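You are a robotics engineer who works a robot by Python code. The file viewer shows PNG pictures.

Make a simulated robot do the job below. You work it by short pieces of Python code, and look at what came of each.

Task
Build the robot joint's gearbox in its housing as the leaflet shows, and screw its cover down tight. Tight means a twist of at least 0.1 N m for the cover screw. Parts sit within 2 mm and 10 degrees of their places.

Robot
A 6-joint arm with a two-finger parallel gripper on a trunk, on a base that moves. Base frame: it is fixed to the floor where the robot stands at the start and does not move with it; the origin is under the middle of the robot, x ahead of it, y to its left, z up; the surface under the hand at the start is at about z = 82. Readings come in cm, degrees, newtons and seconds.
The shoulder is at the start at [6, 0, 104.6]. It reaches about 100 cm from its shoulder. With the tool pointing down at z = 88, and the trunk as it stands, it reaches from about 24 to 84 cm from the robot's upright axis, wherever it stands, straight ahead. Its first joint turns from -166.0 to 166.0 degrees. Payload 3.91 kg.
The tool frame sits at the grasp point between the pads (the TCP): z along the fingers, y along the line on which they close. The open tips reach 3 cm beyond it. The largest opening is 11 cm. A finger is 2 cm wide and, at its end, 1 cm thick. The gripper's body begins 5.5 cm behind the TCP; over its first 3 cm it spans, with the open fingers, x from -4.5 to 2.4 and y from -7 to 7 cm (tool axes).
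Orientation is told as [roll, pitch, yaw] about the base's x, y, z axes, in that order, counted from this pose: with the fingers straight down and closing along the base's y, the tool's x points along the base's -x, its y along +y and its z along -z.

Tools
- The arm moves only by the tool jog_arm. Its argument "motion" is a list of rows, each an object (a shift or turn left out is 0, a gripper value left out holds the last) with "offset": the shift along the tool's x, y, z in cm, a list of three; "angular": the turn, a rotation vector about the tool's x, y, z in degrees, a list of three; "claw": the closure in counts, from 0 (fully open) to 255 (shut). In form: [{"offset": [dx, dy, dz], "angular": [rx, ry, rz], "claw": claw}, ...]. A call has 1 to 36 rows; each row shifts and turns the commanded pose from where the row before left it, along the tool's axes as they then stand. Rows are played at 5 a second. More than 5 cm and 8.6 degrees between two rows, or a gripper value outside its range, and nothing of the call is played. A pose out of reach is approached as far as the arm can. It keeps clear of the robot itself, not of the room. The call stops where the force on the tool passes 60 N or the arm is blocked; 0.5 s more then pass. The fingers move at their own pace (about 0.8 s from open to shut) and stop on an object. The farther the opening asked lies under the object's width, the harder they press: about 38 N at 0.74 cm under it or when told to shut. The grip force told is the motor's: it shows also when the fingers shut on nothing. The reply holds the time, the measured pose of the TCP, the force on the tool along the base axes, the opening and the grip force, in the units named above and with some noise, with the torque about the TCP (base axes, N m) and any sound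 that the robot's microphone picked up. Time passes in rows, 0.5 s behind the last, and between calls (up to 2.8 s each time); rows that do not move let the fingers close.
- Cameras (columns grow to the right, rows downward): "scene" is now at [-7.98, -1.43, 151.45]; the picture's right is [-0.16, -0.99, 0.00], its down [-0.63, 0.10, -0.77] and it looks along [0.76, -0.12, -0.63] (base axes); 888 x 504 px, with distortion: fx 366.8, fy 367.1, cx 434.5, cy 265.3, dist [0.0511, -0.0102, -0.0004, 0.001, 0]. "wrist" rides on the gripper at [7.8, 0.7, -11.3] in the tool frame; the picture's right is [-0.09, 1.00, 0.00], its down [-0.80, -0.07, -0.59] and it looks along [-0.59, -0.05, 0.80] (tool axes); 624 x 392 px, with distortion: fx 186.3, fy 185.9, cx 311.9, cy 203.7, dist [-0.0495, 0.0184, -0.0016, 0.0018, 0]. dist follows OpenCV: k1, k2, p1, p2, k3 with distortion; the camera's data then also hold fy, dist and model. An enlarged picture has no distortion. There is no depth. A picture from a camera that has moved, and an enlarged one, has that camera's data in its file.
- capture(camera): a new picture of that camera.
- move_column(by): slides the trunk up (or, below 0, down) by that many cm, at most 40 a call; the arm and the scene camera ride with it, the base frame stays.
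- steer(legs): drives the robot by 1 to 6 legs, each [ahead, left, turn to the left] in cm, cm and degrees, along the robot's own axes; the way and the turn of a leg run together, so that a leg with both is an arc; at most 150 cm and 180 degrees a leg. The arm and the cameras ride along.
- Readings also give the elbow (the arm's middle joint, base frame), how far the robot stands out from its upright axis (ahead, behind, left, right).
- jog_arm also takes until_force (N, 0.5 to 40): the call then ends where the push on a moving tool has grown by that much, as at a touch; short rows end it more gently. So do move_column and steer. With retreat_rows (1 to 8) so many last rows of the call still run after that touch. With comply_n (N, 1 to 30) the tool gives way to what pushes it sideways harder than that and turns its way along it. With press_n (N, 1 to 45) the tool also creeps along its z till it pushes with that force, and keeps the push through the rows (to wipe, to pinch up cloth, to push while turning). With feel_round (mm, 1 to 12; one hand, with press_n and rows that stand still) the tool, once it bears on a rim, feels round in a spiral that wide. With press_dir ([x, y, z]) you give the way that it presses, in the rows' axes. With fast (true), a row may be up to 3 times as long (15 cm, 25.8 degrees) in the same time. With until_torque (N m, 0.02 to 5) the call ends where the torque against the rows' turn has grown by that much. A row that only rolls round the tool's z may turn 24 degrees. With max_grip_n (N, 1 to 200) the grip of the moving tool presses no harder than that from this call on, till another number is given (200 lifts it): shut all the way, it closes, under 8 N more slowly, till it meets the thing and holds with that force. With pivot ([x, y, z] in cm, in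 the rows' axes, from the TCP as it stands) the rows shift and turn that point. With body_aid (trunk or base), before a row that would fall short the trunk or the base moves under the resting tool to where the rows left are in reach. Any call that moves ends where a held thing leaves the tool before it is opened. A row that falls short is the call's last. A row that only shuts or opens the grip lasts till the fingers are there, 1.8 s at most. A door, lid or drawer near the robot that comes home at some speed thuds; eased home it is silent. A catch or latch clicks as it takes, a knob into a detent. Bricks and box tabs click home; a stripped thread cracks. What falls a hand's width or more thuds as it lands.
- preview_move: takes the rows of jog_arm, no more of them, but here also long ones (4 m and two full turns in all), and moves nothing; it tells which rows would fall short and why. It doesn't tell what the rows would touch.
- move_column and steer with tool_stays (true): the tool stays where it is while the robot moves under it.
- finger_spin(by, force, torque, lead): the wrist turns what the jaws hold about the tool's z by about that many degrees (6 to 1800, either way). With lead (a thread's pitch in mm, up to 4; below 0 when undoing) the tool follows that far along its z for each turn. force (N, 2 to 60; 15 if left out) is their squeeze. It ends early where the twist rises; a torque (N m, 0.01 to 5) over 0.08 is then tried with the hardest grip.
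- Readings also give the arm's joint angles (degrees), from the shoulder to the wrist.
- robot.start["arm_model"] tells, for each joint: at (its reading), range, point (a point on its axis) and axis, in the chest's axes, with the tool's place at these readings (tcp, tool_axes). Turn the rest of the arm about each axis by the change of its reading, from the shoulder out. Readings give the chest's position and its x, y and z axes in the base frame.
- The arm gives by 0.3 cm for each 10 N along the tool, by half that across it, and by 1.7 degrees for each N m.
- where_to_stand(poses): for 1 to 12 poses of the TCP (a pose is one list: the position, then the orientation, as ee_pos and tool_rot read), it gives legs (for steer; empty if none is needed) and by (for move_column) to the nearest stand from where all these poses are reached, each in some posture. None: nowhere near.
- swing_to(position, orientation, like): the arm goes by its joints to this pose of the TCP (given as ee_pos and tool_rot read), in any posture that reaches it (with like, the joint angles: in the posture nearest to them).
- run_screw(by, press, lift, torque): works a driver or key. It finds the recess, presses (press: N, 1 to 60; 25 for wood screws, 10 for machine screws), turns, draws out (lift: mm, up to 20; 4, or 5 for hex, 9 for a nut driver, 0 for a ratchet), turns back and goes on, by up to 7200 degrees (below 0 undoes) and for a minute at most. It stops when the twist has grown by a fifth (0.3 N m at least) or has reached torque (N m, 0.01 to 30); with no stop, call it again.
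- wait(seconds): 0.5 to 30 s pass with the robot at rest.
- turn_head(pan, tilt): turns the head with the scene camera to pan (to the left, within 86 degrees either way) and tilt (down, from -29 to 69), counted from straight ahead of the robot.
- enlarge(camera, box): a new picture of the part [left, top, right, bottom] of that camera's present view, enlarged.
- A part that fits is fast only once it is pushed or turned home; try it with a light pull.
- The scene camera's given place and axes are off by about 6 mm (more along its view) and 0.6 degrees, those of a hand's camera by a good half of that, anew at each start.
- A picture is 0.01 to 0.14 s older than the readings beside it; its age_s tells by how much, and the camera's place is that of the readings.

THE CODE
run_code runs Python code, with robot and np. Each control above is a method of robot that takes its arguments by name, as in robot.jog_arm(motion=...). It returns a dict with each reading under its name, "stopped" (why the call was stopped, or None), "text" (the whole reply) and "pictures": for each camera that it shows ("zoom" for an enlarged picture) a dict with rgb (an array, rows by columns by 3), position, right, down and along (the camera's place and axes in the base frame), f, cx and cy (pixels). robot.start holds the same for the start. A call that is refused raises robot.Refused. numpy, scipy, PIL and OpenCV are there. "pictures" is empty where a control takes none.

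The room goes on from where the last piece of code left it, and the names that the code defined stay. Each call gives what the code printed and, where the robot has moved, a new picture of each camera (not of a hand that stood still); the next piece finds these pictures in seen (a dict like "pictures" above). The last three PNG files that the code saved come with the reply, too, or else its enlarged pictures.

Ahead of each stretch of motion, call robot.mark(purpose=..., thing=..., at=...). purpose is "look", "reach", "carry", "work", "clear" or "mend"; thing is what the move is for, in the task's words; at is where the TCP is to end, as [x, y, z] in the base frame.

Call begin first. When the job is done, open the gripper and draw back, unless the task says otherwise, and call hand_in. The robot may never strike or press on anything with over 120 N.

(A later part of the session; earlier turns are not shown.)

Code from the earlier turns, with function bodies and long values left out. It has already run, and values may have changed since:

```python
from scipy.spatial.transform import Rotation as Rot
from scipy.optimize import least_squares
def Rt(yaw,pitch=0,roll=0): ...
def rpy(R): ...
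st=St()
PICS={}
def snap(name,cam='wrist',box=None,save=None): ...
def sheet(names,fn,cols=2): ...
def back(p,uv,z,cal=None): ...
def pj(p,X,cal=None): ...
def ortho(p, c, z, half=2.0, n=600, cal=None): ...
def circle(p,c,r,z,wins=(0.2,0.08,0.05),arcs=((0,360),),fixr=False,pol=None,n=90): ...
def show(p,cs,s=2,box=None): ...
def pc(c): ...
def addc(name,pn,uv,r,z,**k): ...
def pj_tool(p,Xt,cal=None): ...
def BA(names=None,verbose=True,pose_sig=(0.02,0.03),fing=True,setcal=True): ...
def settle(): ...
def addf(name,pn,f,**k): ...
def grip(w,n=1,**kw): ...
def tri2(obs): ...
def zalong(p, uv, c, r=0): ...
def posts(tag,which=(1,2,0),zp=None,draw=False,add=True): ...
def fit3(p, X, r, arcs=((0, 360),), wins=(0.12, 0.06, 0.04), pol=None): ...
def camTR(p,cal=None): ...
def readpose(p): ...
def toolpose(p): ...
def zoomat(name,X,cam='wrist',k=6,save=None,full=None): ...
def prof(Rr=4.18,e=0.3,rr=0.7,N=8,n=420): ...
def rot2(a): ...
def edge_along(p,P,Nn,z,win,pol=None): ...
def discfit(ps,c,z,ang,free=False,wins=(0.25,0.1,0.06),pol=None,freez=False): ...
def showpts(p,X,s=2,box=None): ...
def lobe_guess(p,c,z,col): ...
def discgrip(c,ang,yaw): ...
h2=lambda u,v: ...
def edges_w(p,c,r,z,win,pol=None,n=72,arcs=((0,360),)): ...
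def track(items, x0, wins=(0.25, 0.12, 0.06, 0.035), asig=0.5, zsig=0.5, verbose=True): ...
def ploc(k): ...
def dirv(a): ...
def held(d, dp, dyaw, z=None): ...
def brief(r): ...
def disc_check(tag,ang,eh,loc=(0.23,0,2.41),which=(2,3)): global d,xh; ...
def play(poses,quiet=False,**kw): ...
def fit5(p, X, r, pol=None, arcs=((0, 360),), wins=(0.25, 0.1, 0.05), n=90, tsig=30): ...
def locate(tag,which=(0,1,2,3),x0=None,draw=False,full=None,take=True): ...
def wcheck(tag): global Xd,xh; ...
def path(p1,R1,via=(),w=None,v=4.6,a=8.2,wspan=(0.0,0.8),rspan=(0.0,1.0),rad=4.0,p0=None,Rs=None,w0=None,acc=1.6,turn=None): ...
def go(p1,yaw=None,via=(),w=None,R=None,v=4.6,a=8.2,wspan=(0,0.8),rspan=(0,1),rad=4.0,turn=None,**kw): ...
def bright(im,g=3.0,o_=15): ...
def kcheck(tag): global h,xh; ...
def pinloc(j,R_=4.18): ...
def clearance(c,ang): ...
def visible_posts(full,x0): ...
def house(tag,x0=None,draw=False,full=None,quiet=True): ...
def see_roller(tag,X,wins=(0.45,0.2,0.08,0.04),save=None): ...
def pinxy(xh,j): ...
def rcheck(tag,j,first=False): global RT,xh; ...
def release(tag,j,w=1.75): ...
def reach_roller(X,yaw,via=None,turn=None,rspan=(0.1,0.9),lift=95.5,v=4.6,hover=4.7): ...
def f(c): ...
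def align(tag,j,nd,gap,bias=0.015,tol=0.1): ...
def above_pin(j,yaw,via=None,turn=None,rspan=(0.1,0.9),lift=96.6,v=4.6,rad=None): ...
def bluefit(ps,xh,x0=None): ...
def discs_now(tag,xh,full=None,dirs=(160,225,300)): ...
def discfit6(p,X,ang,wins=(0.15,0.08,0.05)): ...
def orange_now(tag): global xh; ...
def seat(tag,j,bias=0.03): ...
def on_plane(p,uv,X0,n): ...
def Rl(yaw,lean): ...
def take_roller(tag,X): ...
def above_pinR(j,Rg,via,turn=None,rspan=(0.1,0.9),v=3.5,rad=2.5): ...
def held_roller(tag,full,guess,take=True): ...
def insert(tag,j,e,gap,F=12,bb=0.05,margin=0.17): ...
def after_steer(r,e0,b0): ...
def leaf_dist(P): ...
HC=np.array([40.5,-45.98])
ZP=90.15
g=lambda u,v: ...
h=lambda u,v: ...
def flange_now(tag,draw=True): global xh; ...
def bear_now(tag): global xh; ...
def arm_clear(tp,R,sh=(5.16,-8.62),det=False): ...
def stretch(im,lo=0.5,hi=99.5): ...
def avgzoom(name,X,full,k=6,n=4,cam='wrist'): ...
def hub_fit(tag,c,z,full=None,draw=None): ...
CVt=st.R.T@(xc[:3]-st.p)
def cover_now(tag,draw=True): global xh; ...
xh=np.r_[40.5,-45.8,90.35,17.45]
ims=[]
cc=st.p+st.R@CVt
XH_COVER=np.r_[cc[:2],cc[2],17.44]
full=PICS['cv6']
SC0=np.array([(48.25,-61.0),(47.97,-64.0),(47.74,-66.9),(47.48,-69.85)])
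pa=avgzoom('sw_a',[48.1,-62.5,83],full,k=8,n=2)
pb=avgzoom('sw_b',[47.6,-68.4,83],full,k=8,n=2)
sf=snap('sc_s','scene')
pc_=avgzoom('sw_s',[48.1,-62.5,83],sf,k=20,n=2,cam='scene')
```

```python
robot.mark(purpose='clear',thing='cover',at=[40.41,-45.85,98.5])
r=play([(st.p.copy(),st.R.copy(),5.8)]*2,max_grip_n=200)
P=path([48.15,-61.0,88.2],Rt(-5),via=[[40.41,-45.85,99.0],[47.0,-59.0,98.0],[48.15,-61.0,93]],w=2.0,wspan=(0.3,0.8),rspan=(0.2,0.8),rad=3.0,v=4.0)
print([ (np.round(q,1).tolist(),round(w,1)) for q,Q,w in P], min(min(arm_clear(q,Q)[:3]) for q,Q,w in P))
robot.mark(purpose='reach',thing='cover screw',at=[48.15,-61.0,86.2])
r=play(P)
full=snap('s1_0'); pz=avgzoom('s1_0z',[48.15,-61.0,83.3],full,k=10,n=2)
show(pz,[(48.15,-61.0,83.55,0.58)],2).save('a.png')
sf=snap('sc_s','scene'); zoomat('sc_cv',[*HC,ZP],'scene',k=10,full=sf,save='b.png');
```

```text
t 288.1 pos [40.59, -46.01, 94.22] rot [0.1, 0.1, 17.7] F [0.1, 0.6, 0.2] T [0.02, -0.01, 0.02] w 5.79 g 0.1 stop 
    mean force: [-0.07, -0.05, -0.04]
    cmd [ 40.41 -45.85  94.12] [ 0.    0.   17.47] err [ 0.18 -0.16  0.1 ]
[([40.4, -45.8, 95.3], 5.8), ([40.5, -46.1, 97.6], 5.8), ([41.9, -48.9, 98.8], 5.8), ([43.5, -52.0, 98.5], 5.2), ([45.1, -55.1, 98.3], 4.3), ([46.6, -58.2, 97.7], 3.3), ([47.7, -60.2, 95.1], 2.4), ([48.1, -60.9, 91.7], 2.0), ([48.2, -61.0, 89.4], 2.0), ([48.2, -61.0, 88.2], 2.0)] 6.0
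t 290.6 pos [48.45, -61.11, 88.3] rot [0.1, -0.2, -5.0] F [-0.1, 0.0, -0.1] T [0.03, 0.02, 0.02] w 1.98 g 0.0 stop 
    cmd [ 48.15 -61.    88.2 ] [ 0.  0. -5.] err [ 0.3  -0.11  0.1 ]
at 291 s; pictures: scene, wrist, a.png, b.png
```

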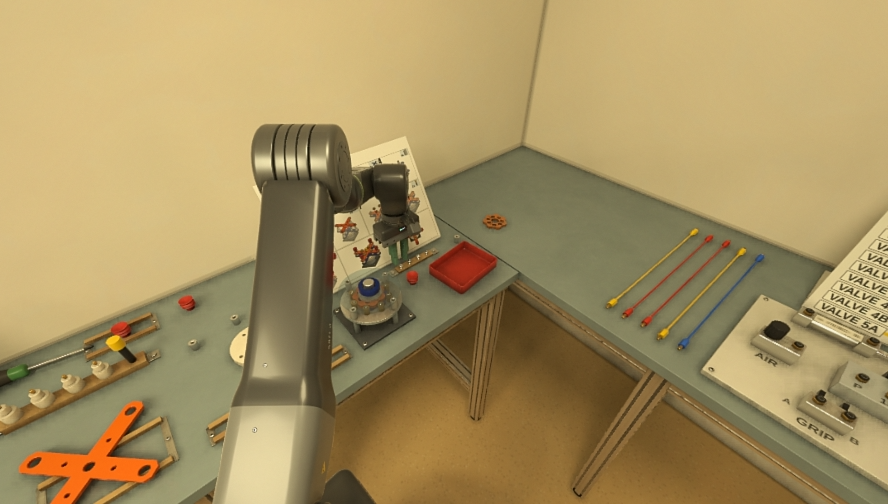

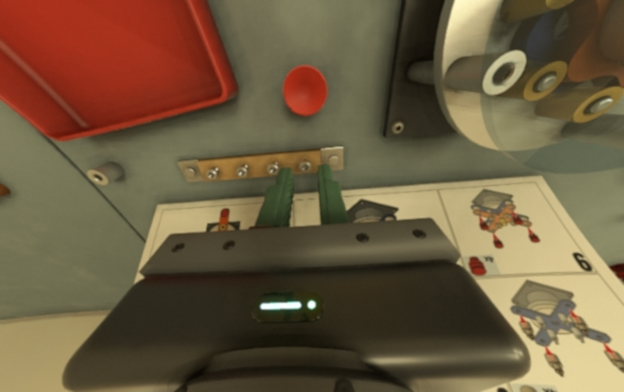

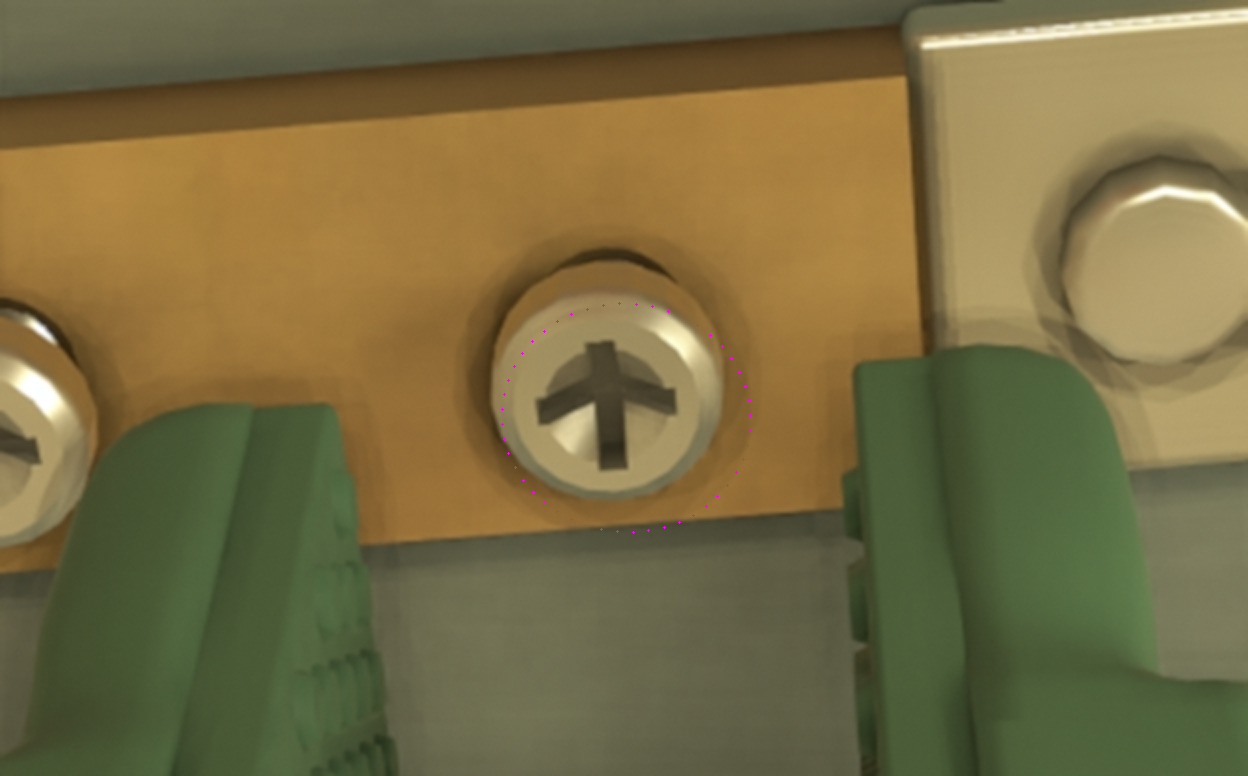

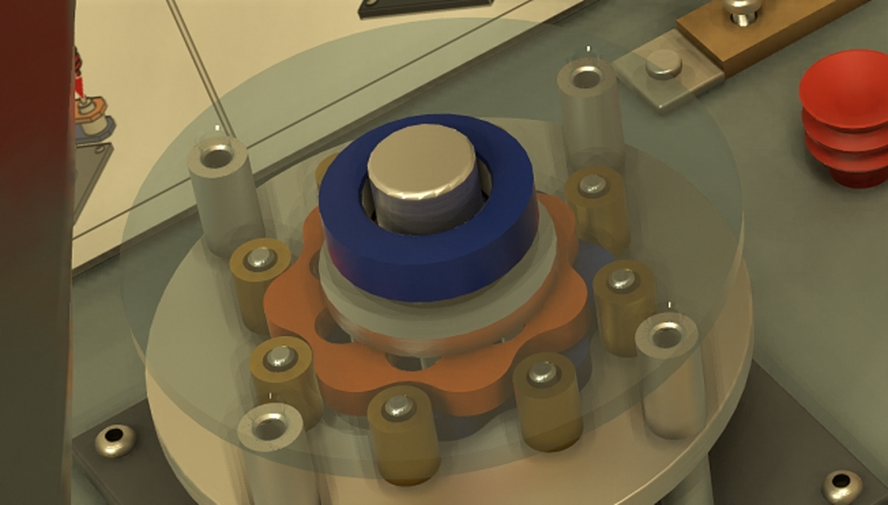

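```python
full=PICS['s1_0']
c1=back(PICS['s1_0z'],np.array([607,406])/2-0.25,83.4)[0]; print(c1)
SCg=np.array([c1[:2]+k*2.97*dirv(-95) for k in range(4)])
A=[avgzoom('s1_0_%d'%k,[*SCg[k],83.4],full,k=10,n=2) for k in range(4)]
B=[PICS['sw_a'],PICS['sw_a'],PICS['sw_b'],PICS['sw_b']]
p3=avgzoom('s1_0_P3',np.r_[XH_COVER[:2]+6.24*dirv(17.44+270),90.3],full,k=6,n=2)
sheet([ortho(p,SCg[k],83.4,0.9,450) for k,p in enumerate(A)]+[ortho(p,SCg[k],83.4,0.9,450) for k,p in enumerate(B)],'a.png',4)
kp=circle(p3,XH_COVER[:2]+6.24*dirv(17.44+270),0.702,90.29,wins=(0.3,0.12,0.05),pol=(-1,-1,-1)); print(kp['c']-(XH_COVER[:2]+6.24*dirv(17.44+270)),kp['r'],kp['inl'])
show(p3,[kp],2).save('b.png')
```

```text
[ 48.14 -61.09  83.4 ]
[-0.07  0.12] 0.7049060003578763 1.0
at 291 s; pictures: a.png, b.png
```

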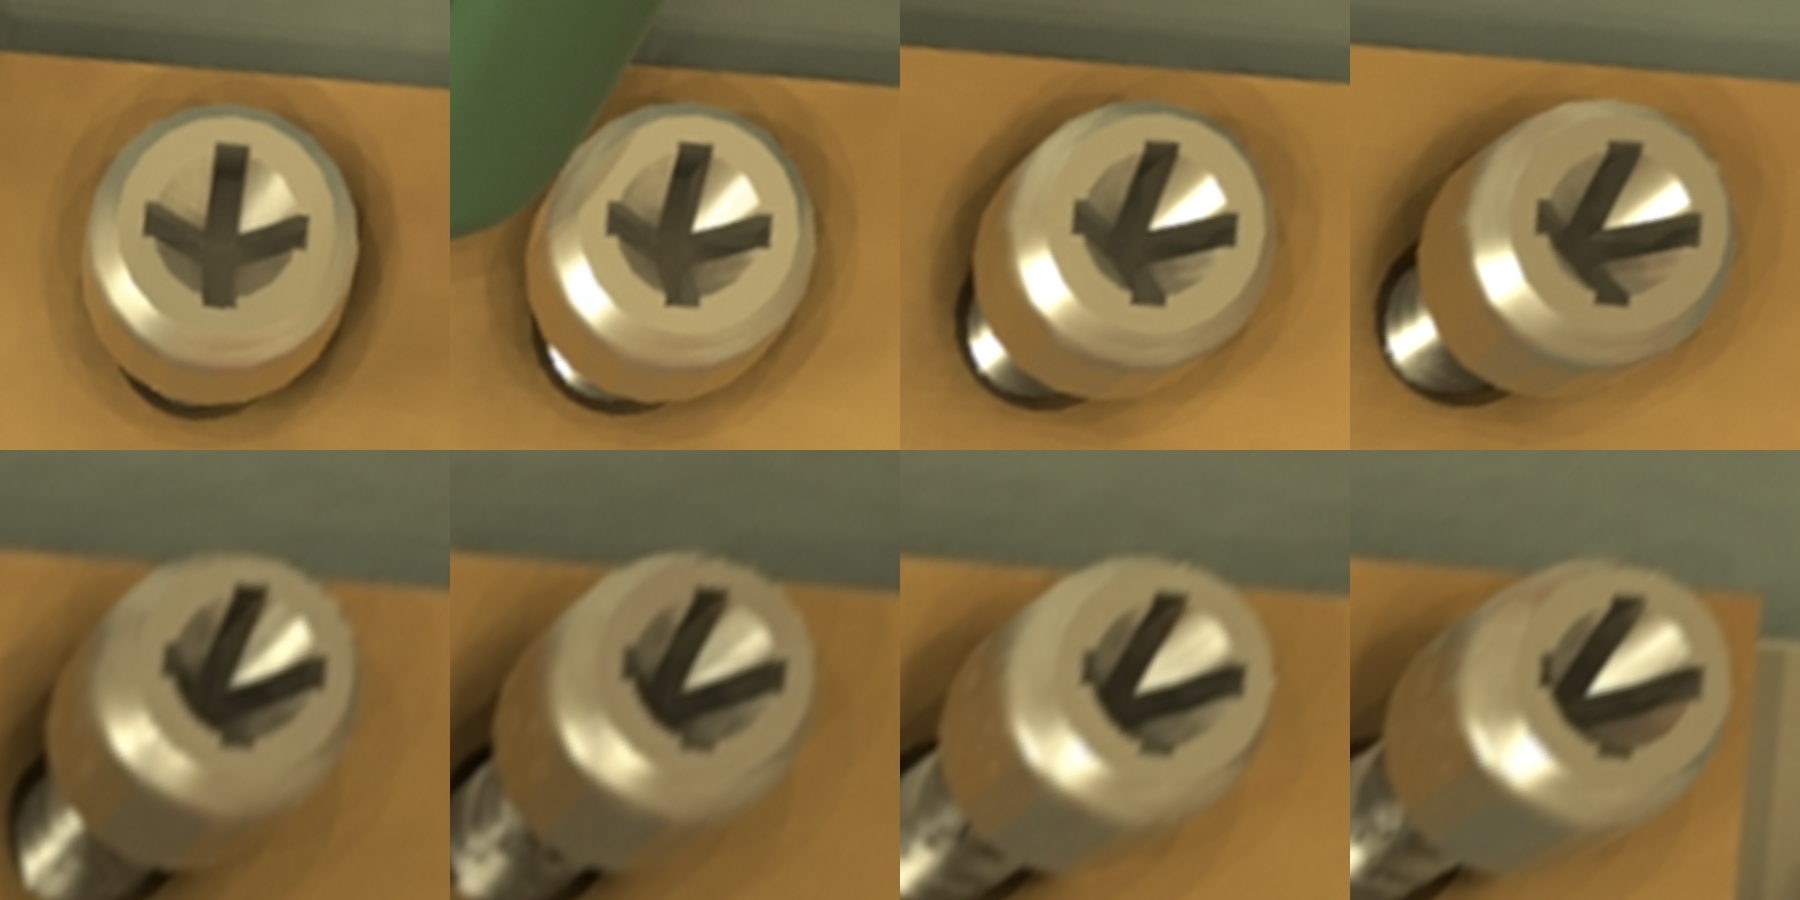

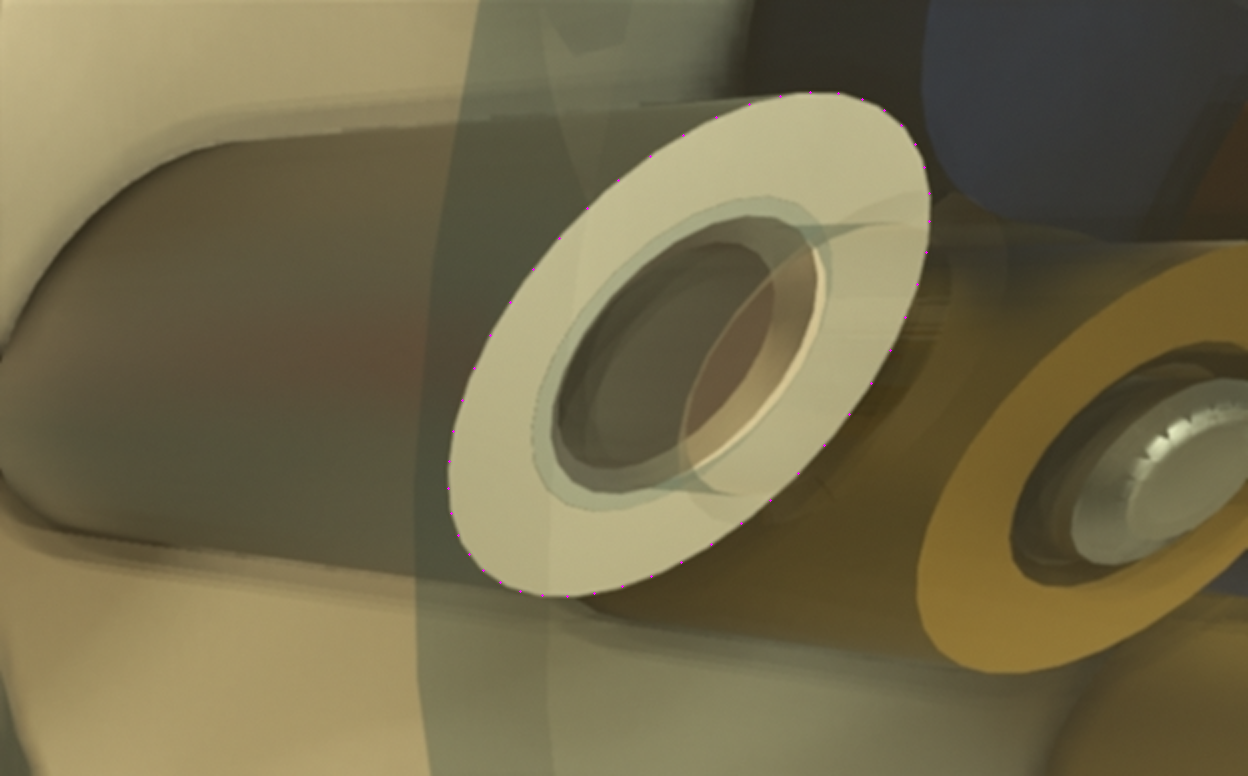

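```python
def o2w(c,px,z,half=0.9,n=450): 
    s=2*half/n; return np.array([c[0]-(px[1]-(n-1)/2)*s,c[1]-(px[0]-(n-1)/2)*s,z])
pa_=[(226,225),(239,224),(255,223),(269,223)]; pb_=[(244,216),(255,218),(263,223),(271,226)]
oa,_=camTR(A[0]); ob,_=camTR(B[0])
da=[o2w(SCg[k],pa_[k],83.4)-oa for k in range(4)]; db=[o2w(SCg[k],pb_[k],83.4)-ob for k in range(4)]
dpost=np.r_[kp['c'],90.29]-oa; Xpost=np.r_[XH_COVER[:2]+6.24*dirv(17.44+270),90.29]
nrm=lambda v:v/np.linalg.norm(v)
def f(x,sp=None):
    t=x[:3]; Q=Rot.from_rotvec(x[3:6],degrees=True).as_matrix(); X=np.c_[x[6:14].reshape(4,2),np.full(4,x[14])]
    out=[np.cross(nrm(Q@dpost),Xpost-oa-t)/0.015]
    for k in range(4): out+=[np.cross(nrm(Q@da[k]),X[k]-oa-t)/0.01,np.cross(nrm(db[k]),X[k]-ob)/0.015]
    out+=[(t-[0.13,0.04,0.02])/0.15,x[3:6]/0.15]
    return np.concatenate(out)
s=least_squares(f,np.r_[0,0,0,0,0,0,SCg.ravel(),83.4]); x=s.x; cov=np.linalg.inv(s.jac.T@s.jac)
print(x[:6],x[14],np.sqrt(cov[14,14]+cov[2,2]-2*cov[2,14]),s.cost)
X=np.c_[x[6:14].reshape(4,2),np.full(4,x[14])]; print(X,np.linalg.norm(np.diff(X,axis=0),axis=1))
Q=Rot.from_rotvec(x[3:6],degrees=True).as_matrix()
SCW=np.array([oa+Q.T@(X[k]-oa-x[:3]) for k in range(4)]); print('in present cmd frame',SCW)
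zt=SCW[0,2]; c=SCW[0,:2]
sheet([show(A[k],[(*SCW[k,:2],zt,0.44),(*SCW[k,:2],zt-0.11,0.545),(*SCW[k,:2],zt-0.42,0.545),(*SCW[k,:2],zt-1.0,0.35)],3,(180,80,440,320)) for k in (0,3)],'a.png',2)
```

```text
[ 0.06 -0.06 -0.07  0.04  0.02 -0.14] 83.41711556612785 0.10401213292554085 1.6871187473640903
[[ 48.15 -61.16  83.42]
 [ 47.89 -64.15  83.42]
 [ 47.62 -67.15  83.42]
 [ 47.35 -70.14  83.42]] [3.01 3.01 3.  ]
in present cmd frame [[ 48.09 -61.09  83.5 ]
 [ 47.84 -64.08  83.5 ]
 [ 47.58 -67.08  83.5 ]
 [ 47.32 -70.07  83.5 ]]
at 291 s; pictures: a.png
```

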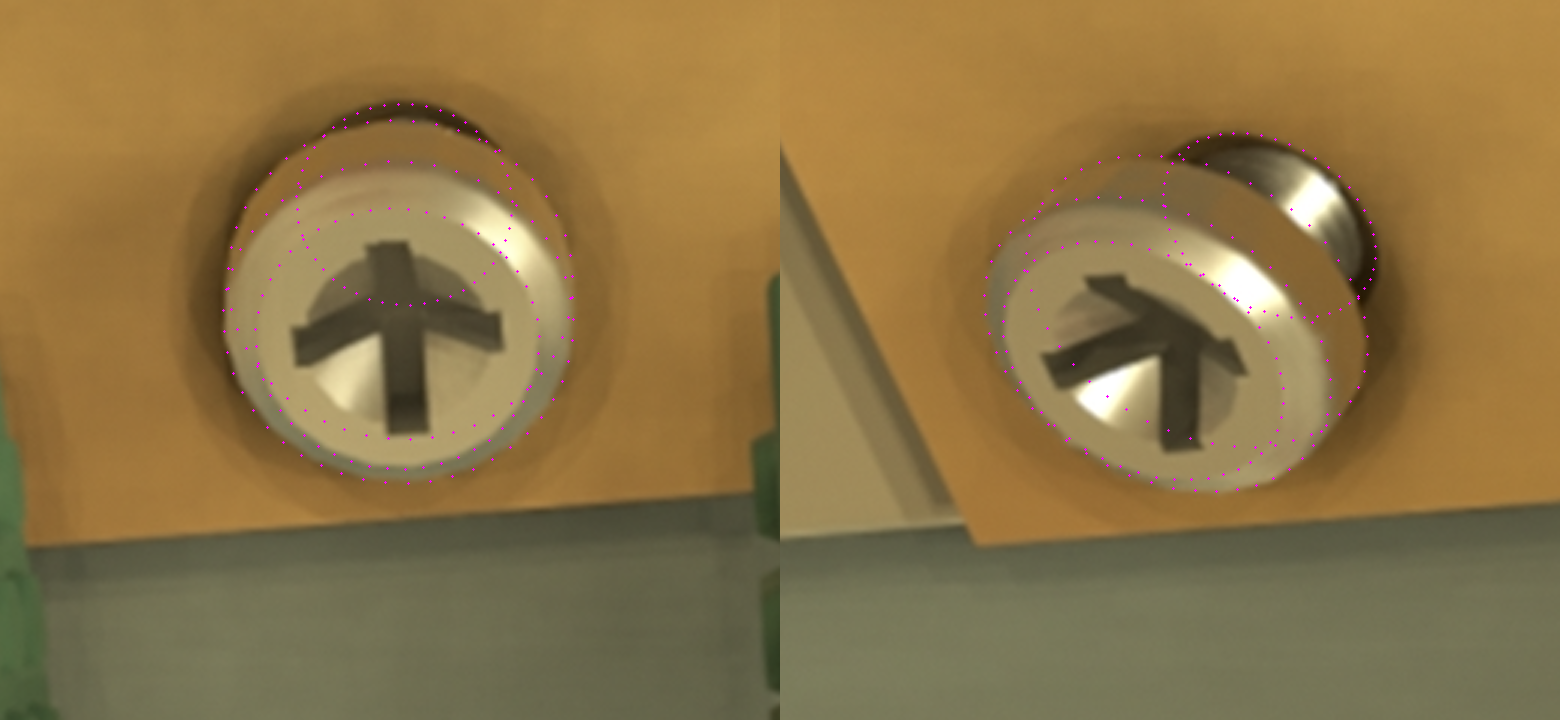

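```python
def head_edge(p,c,zt,wins=(0.2,0.08,0.04),span=75):
    o_,_=camTR(p); d=np.array(c[:2])-o_[:2]; az=np.degrees(np.arctan2(d[1],d[0]))
    return circle(p,c,0.545,zt-0.11,wins=wins,arcs=((az-span,az+span),),fixr=True,pol=(1,0,-1.6))
# calibrate this fit on the views above
for k in range(4):
    kk=head_edge(A[k],SCW[k,:2],83.5); print(kk['c']-back(A[k],pj(A[k],o2w(SCg[k],pa_[k],83.4)),83.5)[0,:2],kk['inl'])
r=go([48.09,-61.08,86.1],via=[[48.09,-61.08,87.2]],rad=0.5,v=0.9,w=1.9,until_force=4)
full=snap('s1_1')
A1=[avgzoom('s1_1_%d'%k,SCW[k],full,k=10,n=2) for k in range(4)]
sheet([ortho(p,SCW[k],83.5,0.9,450) for k,p in enumerate(A1)],'a.png',4)
show(A1[0],[(*st.p[:2],83.5,0.44)],2).save('b.png')
```

```text
[-0.01  0.  ] 1.0
[-0.01  0.01] 1.0
[-0.    0.01] 1.0
[0.   0.01] 1.0
t 291.9 pos [48.45, -61.27, 86.1] rot [0.2, -0.1, -5.0] F [0.5, 0.5, 0.0] T [0.0, 0.03, 0.01] w 1.88 g 0.0 stop 
    cmd [ 48.09 -61.08  86.1 ] [ 0.  0. -5.] err [ 0.36 -0.19  0.  ]
at 292 s; pictures: scene, wrist, a.png, b.png
```

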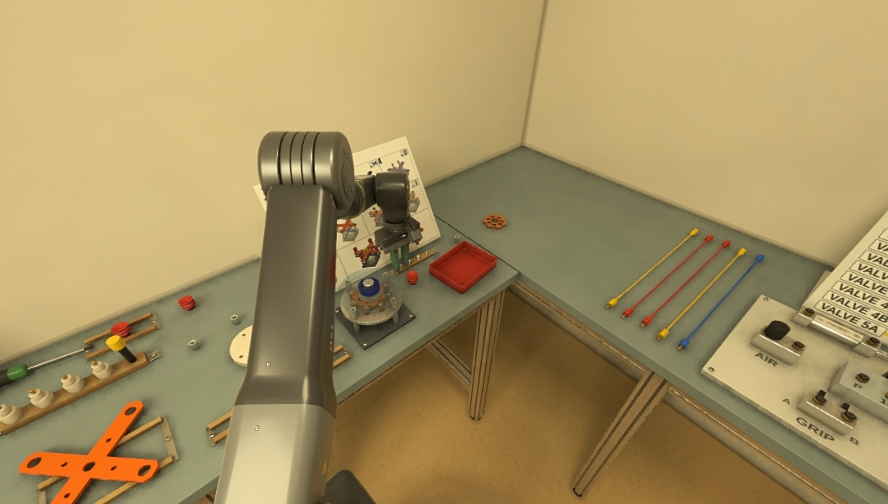

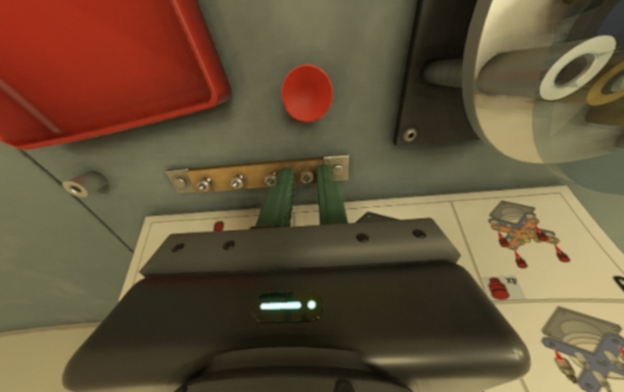

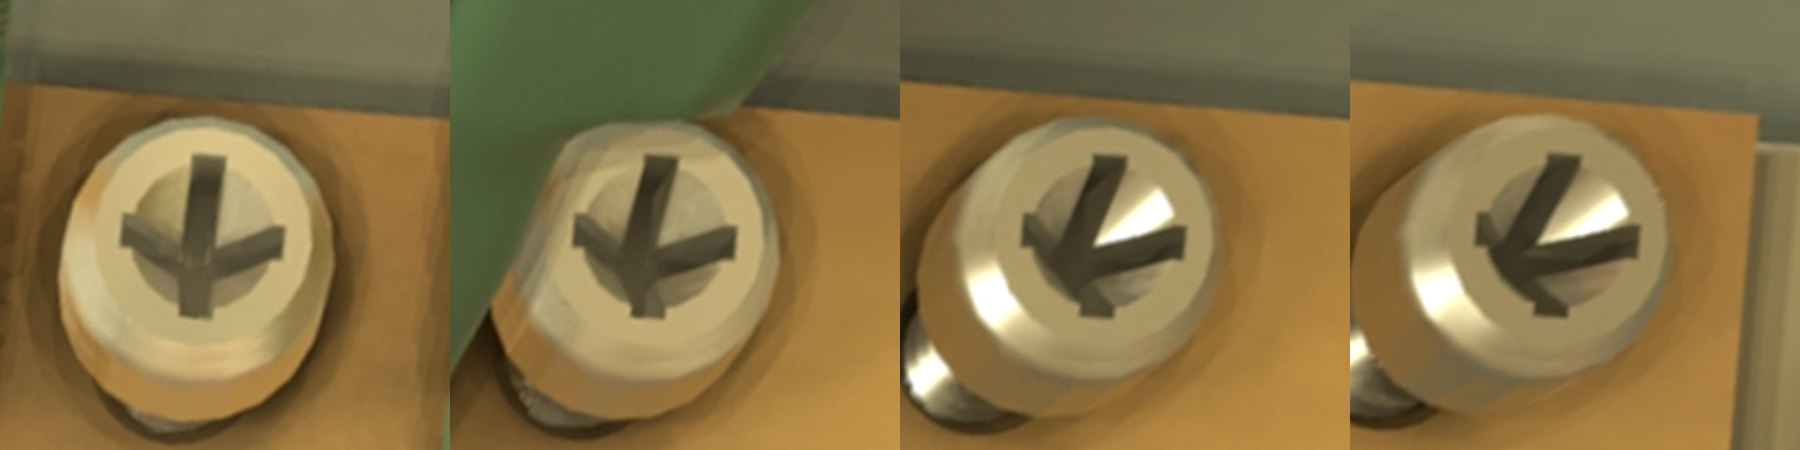

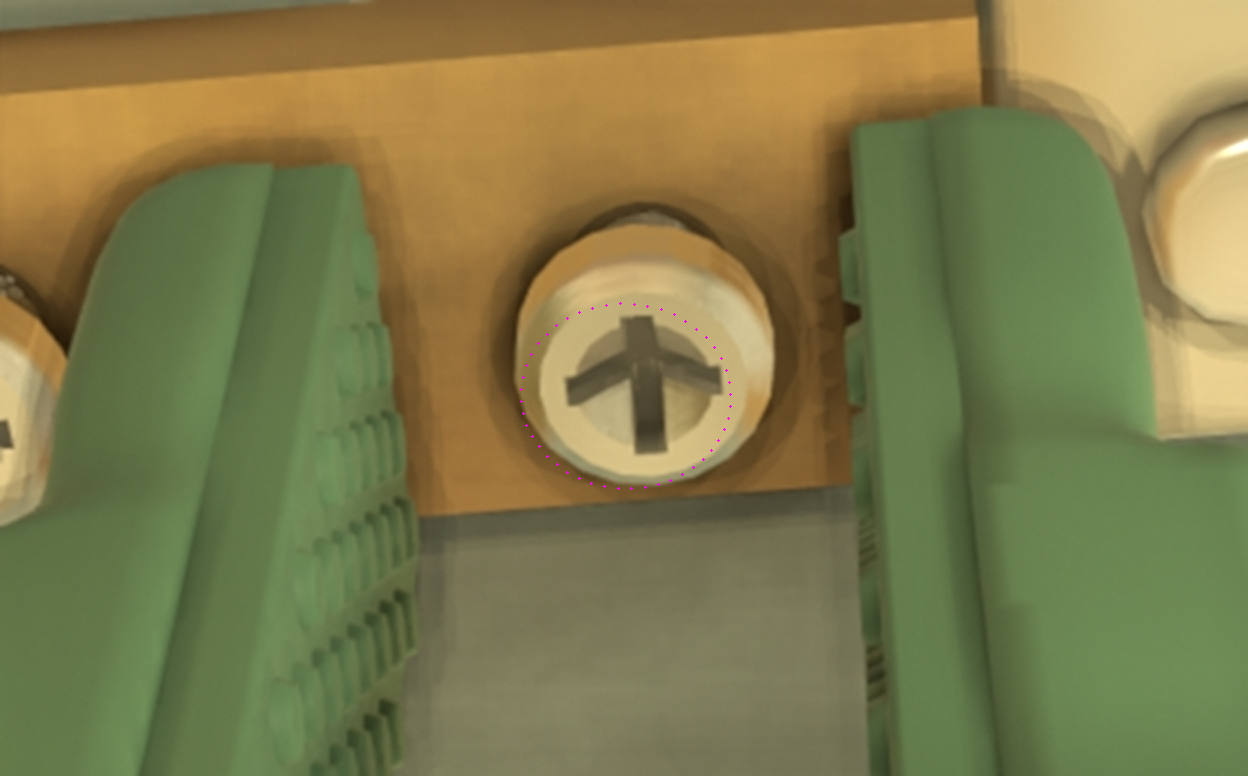

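```python
q=st.p+[-0.04,0.065,0.0]
r=play([(q,st.R.copy(),1.9),(q,st.R.copy(),0.0)],max_grip_n=20)
full=snap('s1_2')
A2=[avgzoom('s1_2_%d'%k,SCW[k],full,k=10,n=2) for k in range(4)]
sheet([ortho(p,SCW[k],83.5,0.9,450) for k,p in enumerate(A2)],'a.png',4)
show(A2[0],[(*st.p[:2],83.53,0.44)],2).save('b.png')
sf=snap('sc_s','scene'); zoomat('sc_s1',SCW[0],'scene',k=25,full=sf,save='c.png');
```

```text
t 293.0 pos [48.24, -61.21, 86.0] rot [0.0, -0.3, -5.0] F [0.4, -0.2, 0.3] T [0.01, -0.05, -0.03] w 1.02 g 17.5 stop 
    cmd [ 48.05 -61.02  86.1 ] [ 0.  0. -5.] err [ 0.19 -0.2  -0.1 ]
at 293 s; pictures: scene, wrist, a.png, b.png, c.png
```

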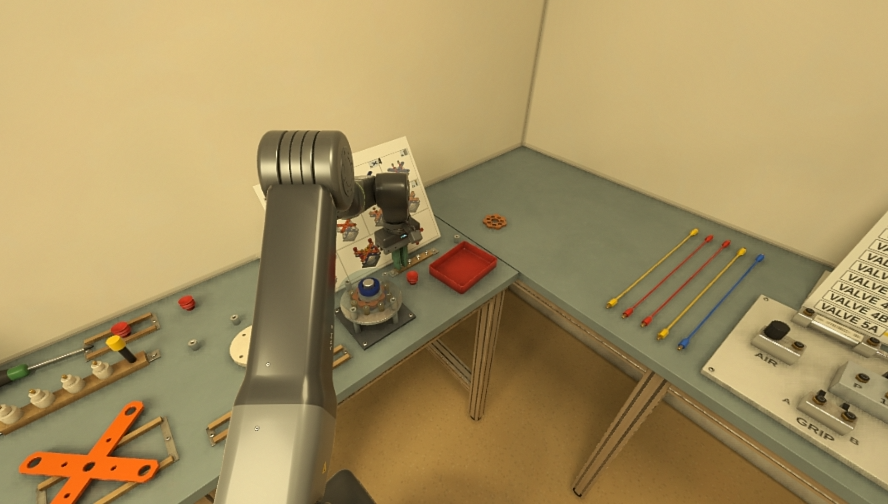

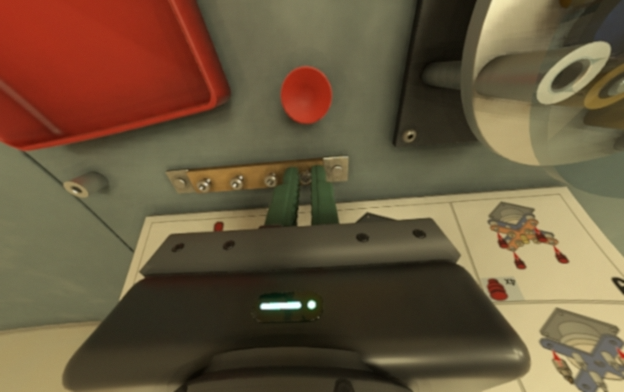

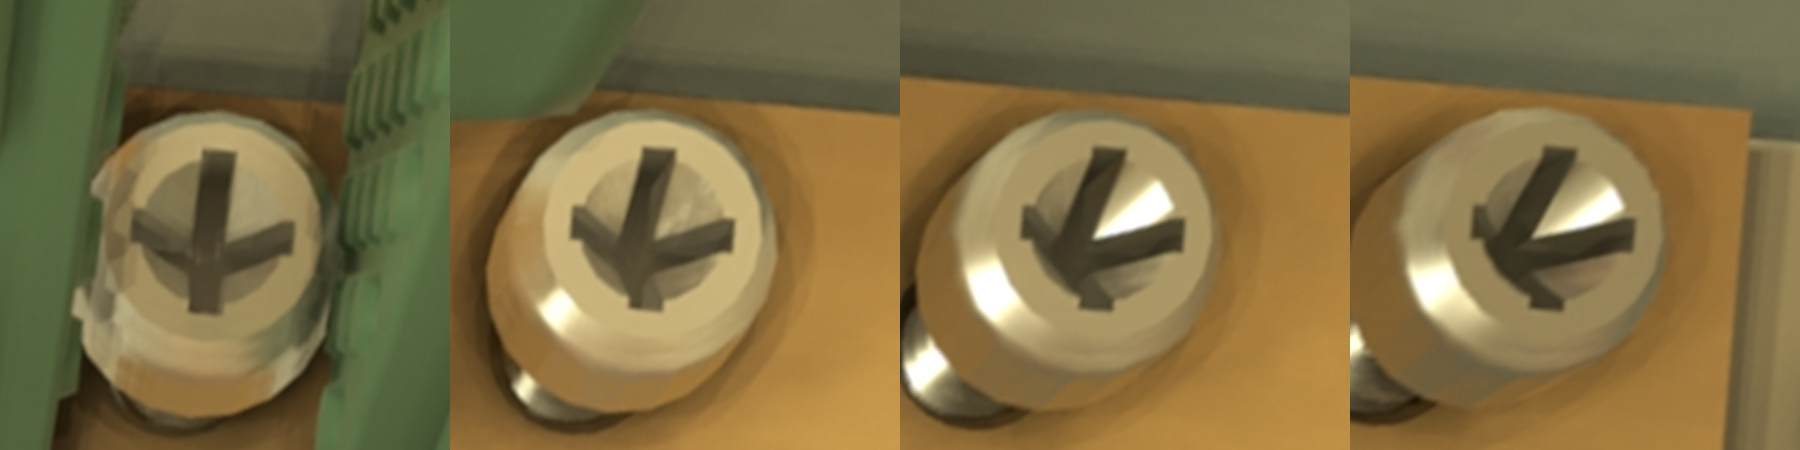

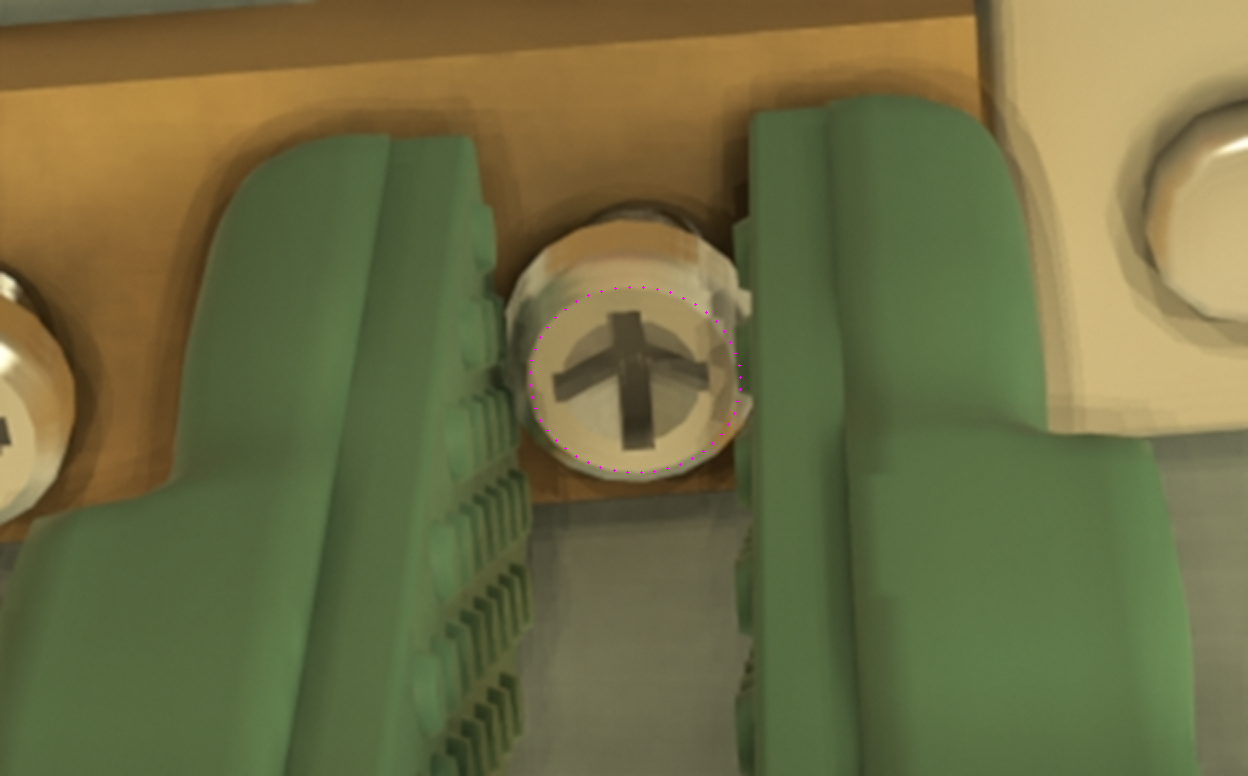

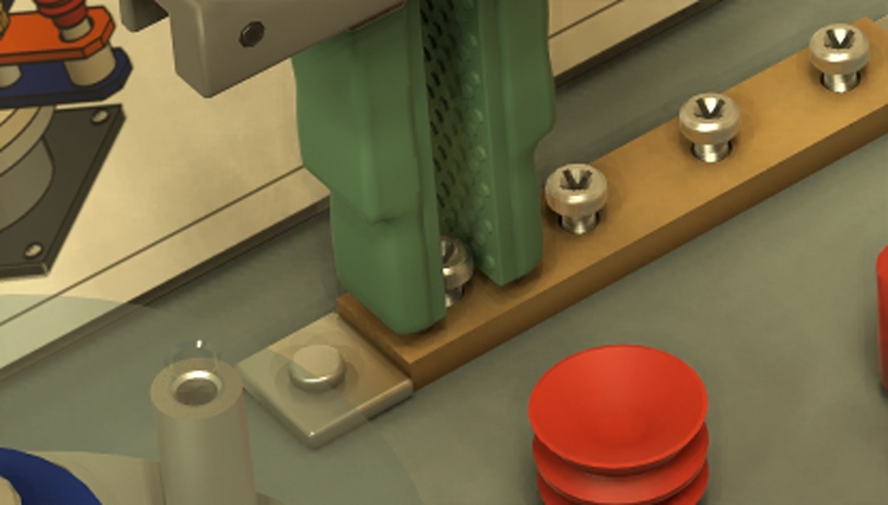

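```python
SWt=st.R.T@(o2w(SCW[0],(212,231),83.5)+[0,0,0.01]-st.p); print(SWt)
def postxy(j,x=None):
    x=xh if x is None else x; return x[:2]+6.24*dirv(x[3]+90*j)
xh=np.r_[40.45,-45.88,90.3,17.44]
tgt=np.r_[postxy(3),95.6]
robot.mark(purpose='carry',thing='cover screw',at=[*tgt[:2],94.5])
p0=st.p.copy()
r=play([(p0+[0,0,0.5],st.R.copy(),None)]+path(tgt,Rt(-10),via=[p0+[0,0,6.5],[45.8,-57.3,98.0],[*tgt[:2],98.0]],p0=p0+[0,0,0.5],rad=2.5,v=3.5,rspan=(0.2,0.8)))
full=snap('s1_3')
pz=zoomat('s1_3z',[*tgt[:2],91.5],k=8,full=full,save='a.png')
sf=snap('sc_s','scene'); zoomat('sc_s1',[*tgt[:2],91.5],'scene',k=25,full=sf,save='b.png');
print(visible_posts(full,xh))
```

```text
[-0.02 -0.02  2.59]
t 295.2 pos [42.57, -51.93, 95.63] rot [-0.1, -0.1, -10.1] F [0.5, 0.0, 0.0] T [-0.01, 0.02, 0.0] w 1.02 g 18.5 stop 
    cmd [ 42.32 -51.83  95.6 ] [  0.   0. -10.] err [ 0.25 -0.1   0.03]
(0, 1, 2)
at 295 s; pictures: scene, wrist, a.png, b.png
```

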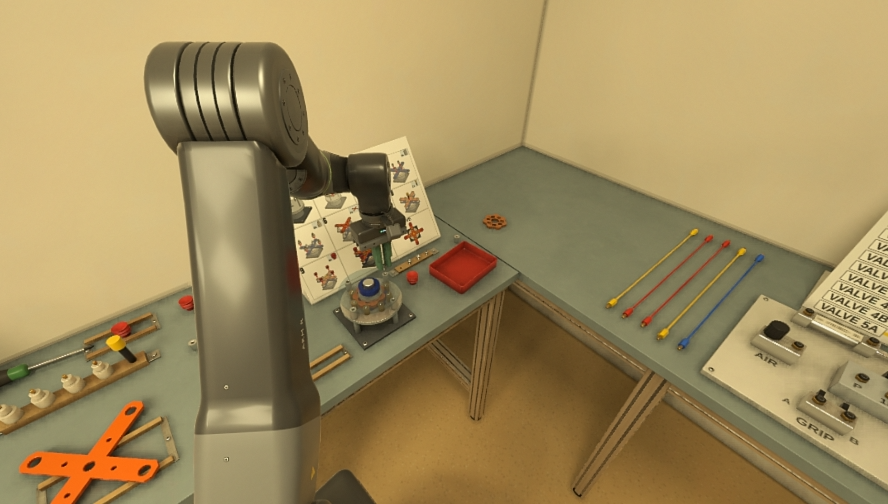

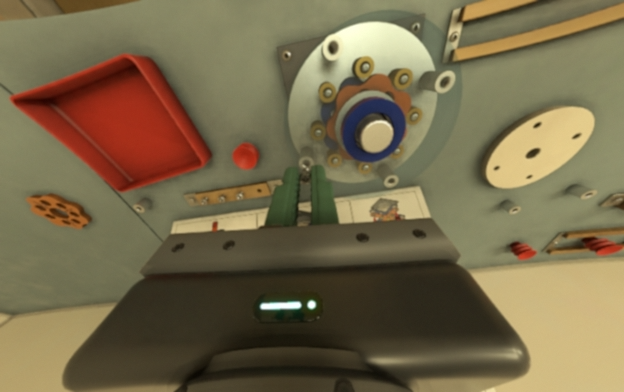

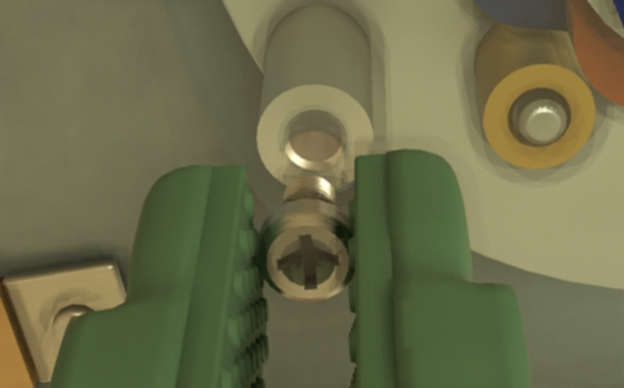

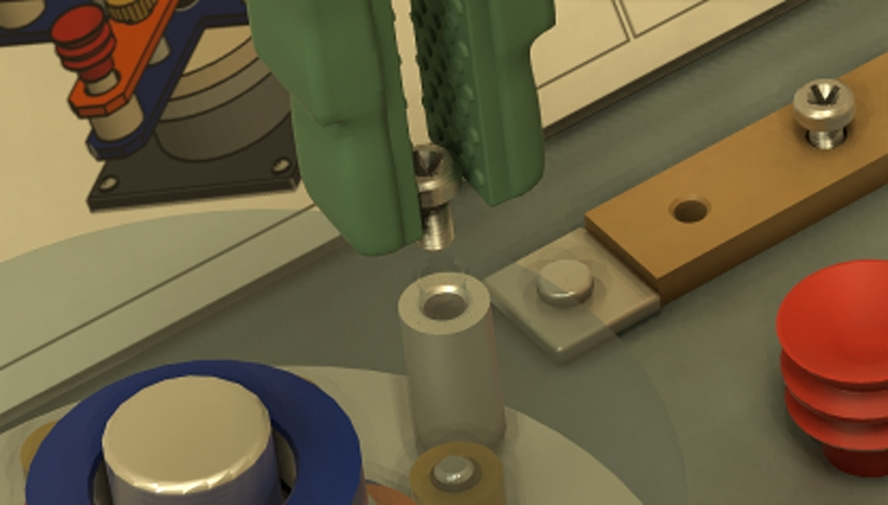

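```python
def house2(tag,x0,full,js,draw=None,tgt=None):
    items=[]
    yw=rpy(st.R)[2]
    for j in js:
        p=zoomat(tag+'_P%d'%j,np.r_[postxy(j,x0),x0[2]],full=full,k=7)
        if j==tgt: items+=[(p,ploc(j),0,0.702,(-1,-1,-1),((yw+110,yw+250),))]
        else: items+=[(p,ploc(j),0,0.702,(-1,-1,-1))]
    x=track(items,x0,(0.45,0.3,0.15),verbose=False); x=track(items,x,(0.15,0.06,0.035))
    if draw: sheet([show(it[0],[(*(x[:2]+rot2(x[3])@it[1]),x[2],rr_) for rr_ in (0.702,0.389)],2,(190,70,434,314)) for it in items],draw,4)
    return x
full=PICS['s1_3']
xh=house2('s1_3',xh,full,(0,1,2,3),'a.png',tgt=3)
hd=st.p+st.R@SWt
print('post minus screw',postxy(3)-hd[:2],'head top over posts',hd[2]-xh[2])
pz=avgzoom('s1_3z',[*hd[:2],hd[2]-1],full,k=14,n=3)
show(pz,[(*hd[:2],hd[2],0.44),(*hd[:2],hd[2]-0.42,0.545),(*hd[:2],hd[2]-1.6,0.28),(*postxy(3),xh[2],0.702),(*postxy(3),xh[2]+0.45,0.36)],2).save('b.png')
```

```text
 fit [40.331, -45.843, 90.215, 17.611] inl [1.0, 1.0, 0.61, 1.0]
post minus screw [-0.12  0.07] head top over posts 2.79506168576836
at 295 s; pictures: a.png, b.png
```

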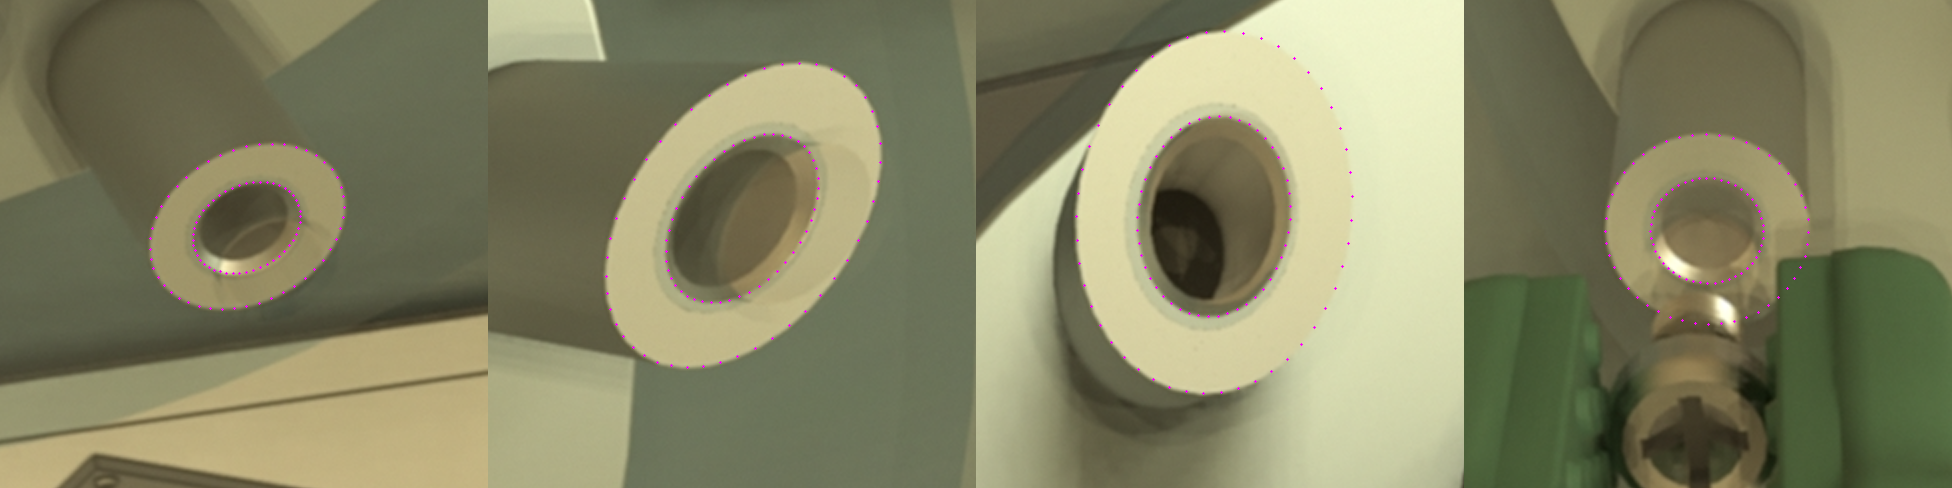

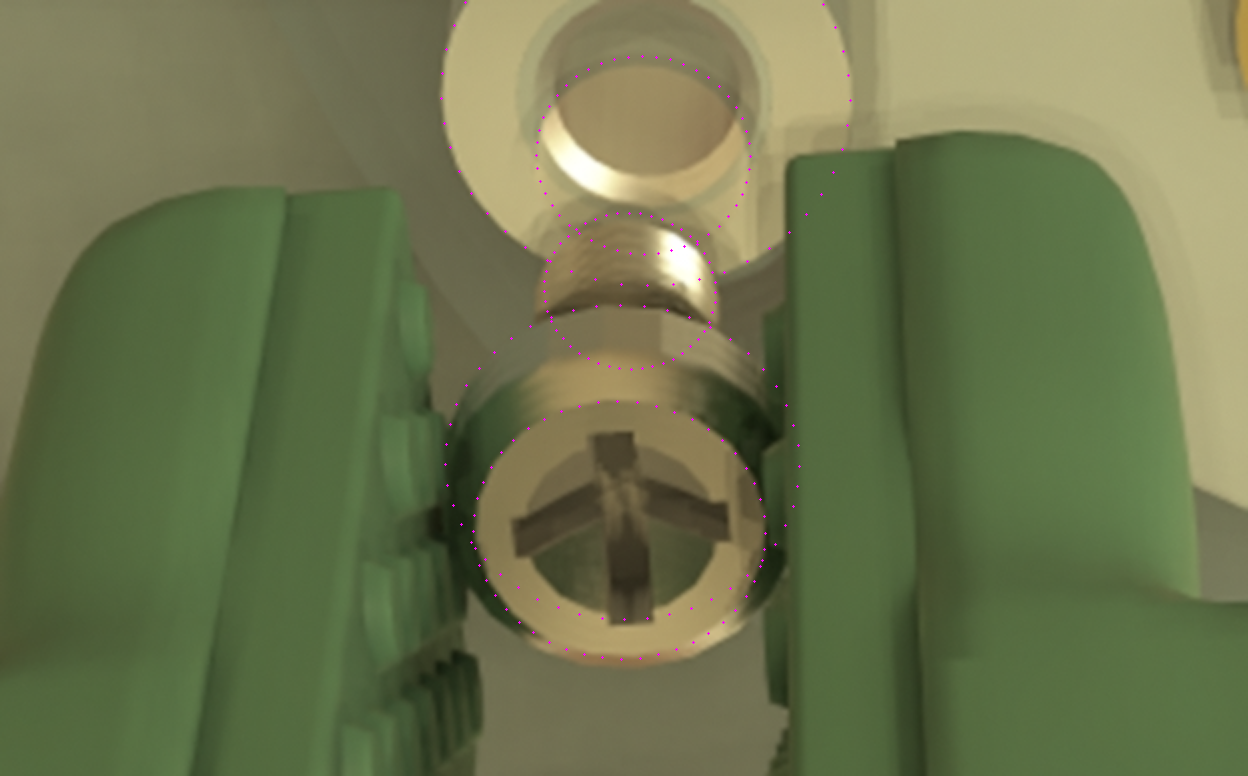

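```python
def screw_now(tag,j,js=None,draw=True):
    global xh
    full=snap(tag); js=visible_posts(full,xh) if js is None else js
    hd=st.p+st.R@SWt
    js=tuple(sorted(set(js)|({j} if hd[2]-xh[2]>1.9 else set())))
    xh=house2(tag,xh,full,js,'a.png' if draw else None,tgt=j)
    e=postxy(j)-hd[:2]
    print('post minus screw',e,'post minus axis',postxy(j)-st.p[:2],'head top over posts',round(hd[2]-xh[2],3),'fingertips over cover',round(st.p[2]-3.05-xh[2]-0.5,3))
    pz=avgzoom(tag+'z',[*hd[:2],hd[2]-0.7],full,k=12,n=2)
    if draw: show(pz,[(*hd[:2],hd[2],0.44),(*hd[:2],hd[2]-0.42,0.545),(*postxy(j),xh[2],0.702),(*postxy(j),xh[2]+0.45,0.36)],2).save('b.png')
    return e
r=go(st.p+[-0.08,0.05,-0.52],v=0.3,until_force=4)
e=screw_now('s1_4',3)
```

```text
t 295.9 pos [42.43, -51.96, 95.03] rot [0.0, 0.0, -10.0] F [-0.2, 0.3, -0.3] T [0.02, 0.0, -0.01] w 1.02 g 18.2 stop 
    cmd [ 42.24 -51.78  95.08] [  0.   0. -10.] err [ 0.19 -0.18 -0.05]
 fit [40.415, -45.808, 90.287, 17.609] inl [1.0, 1.0, 0.6, 0.96]
post minus screw [0.05 0.05] post minus axis [0.06 0.03] head top over posts 2.203 fingertips over cover 1.243
at 296 s; pictures: scene, wrist, a.png, b.png
```

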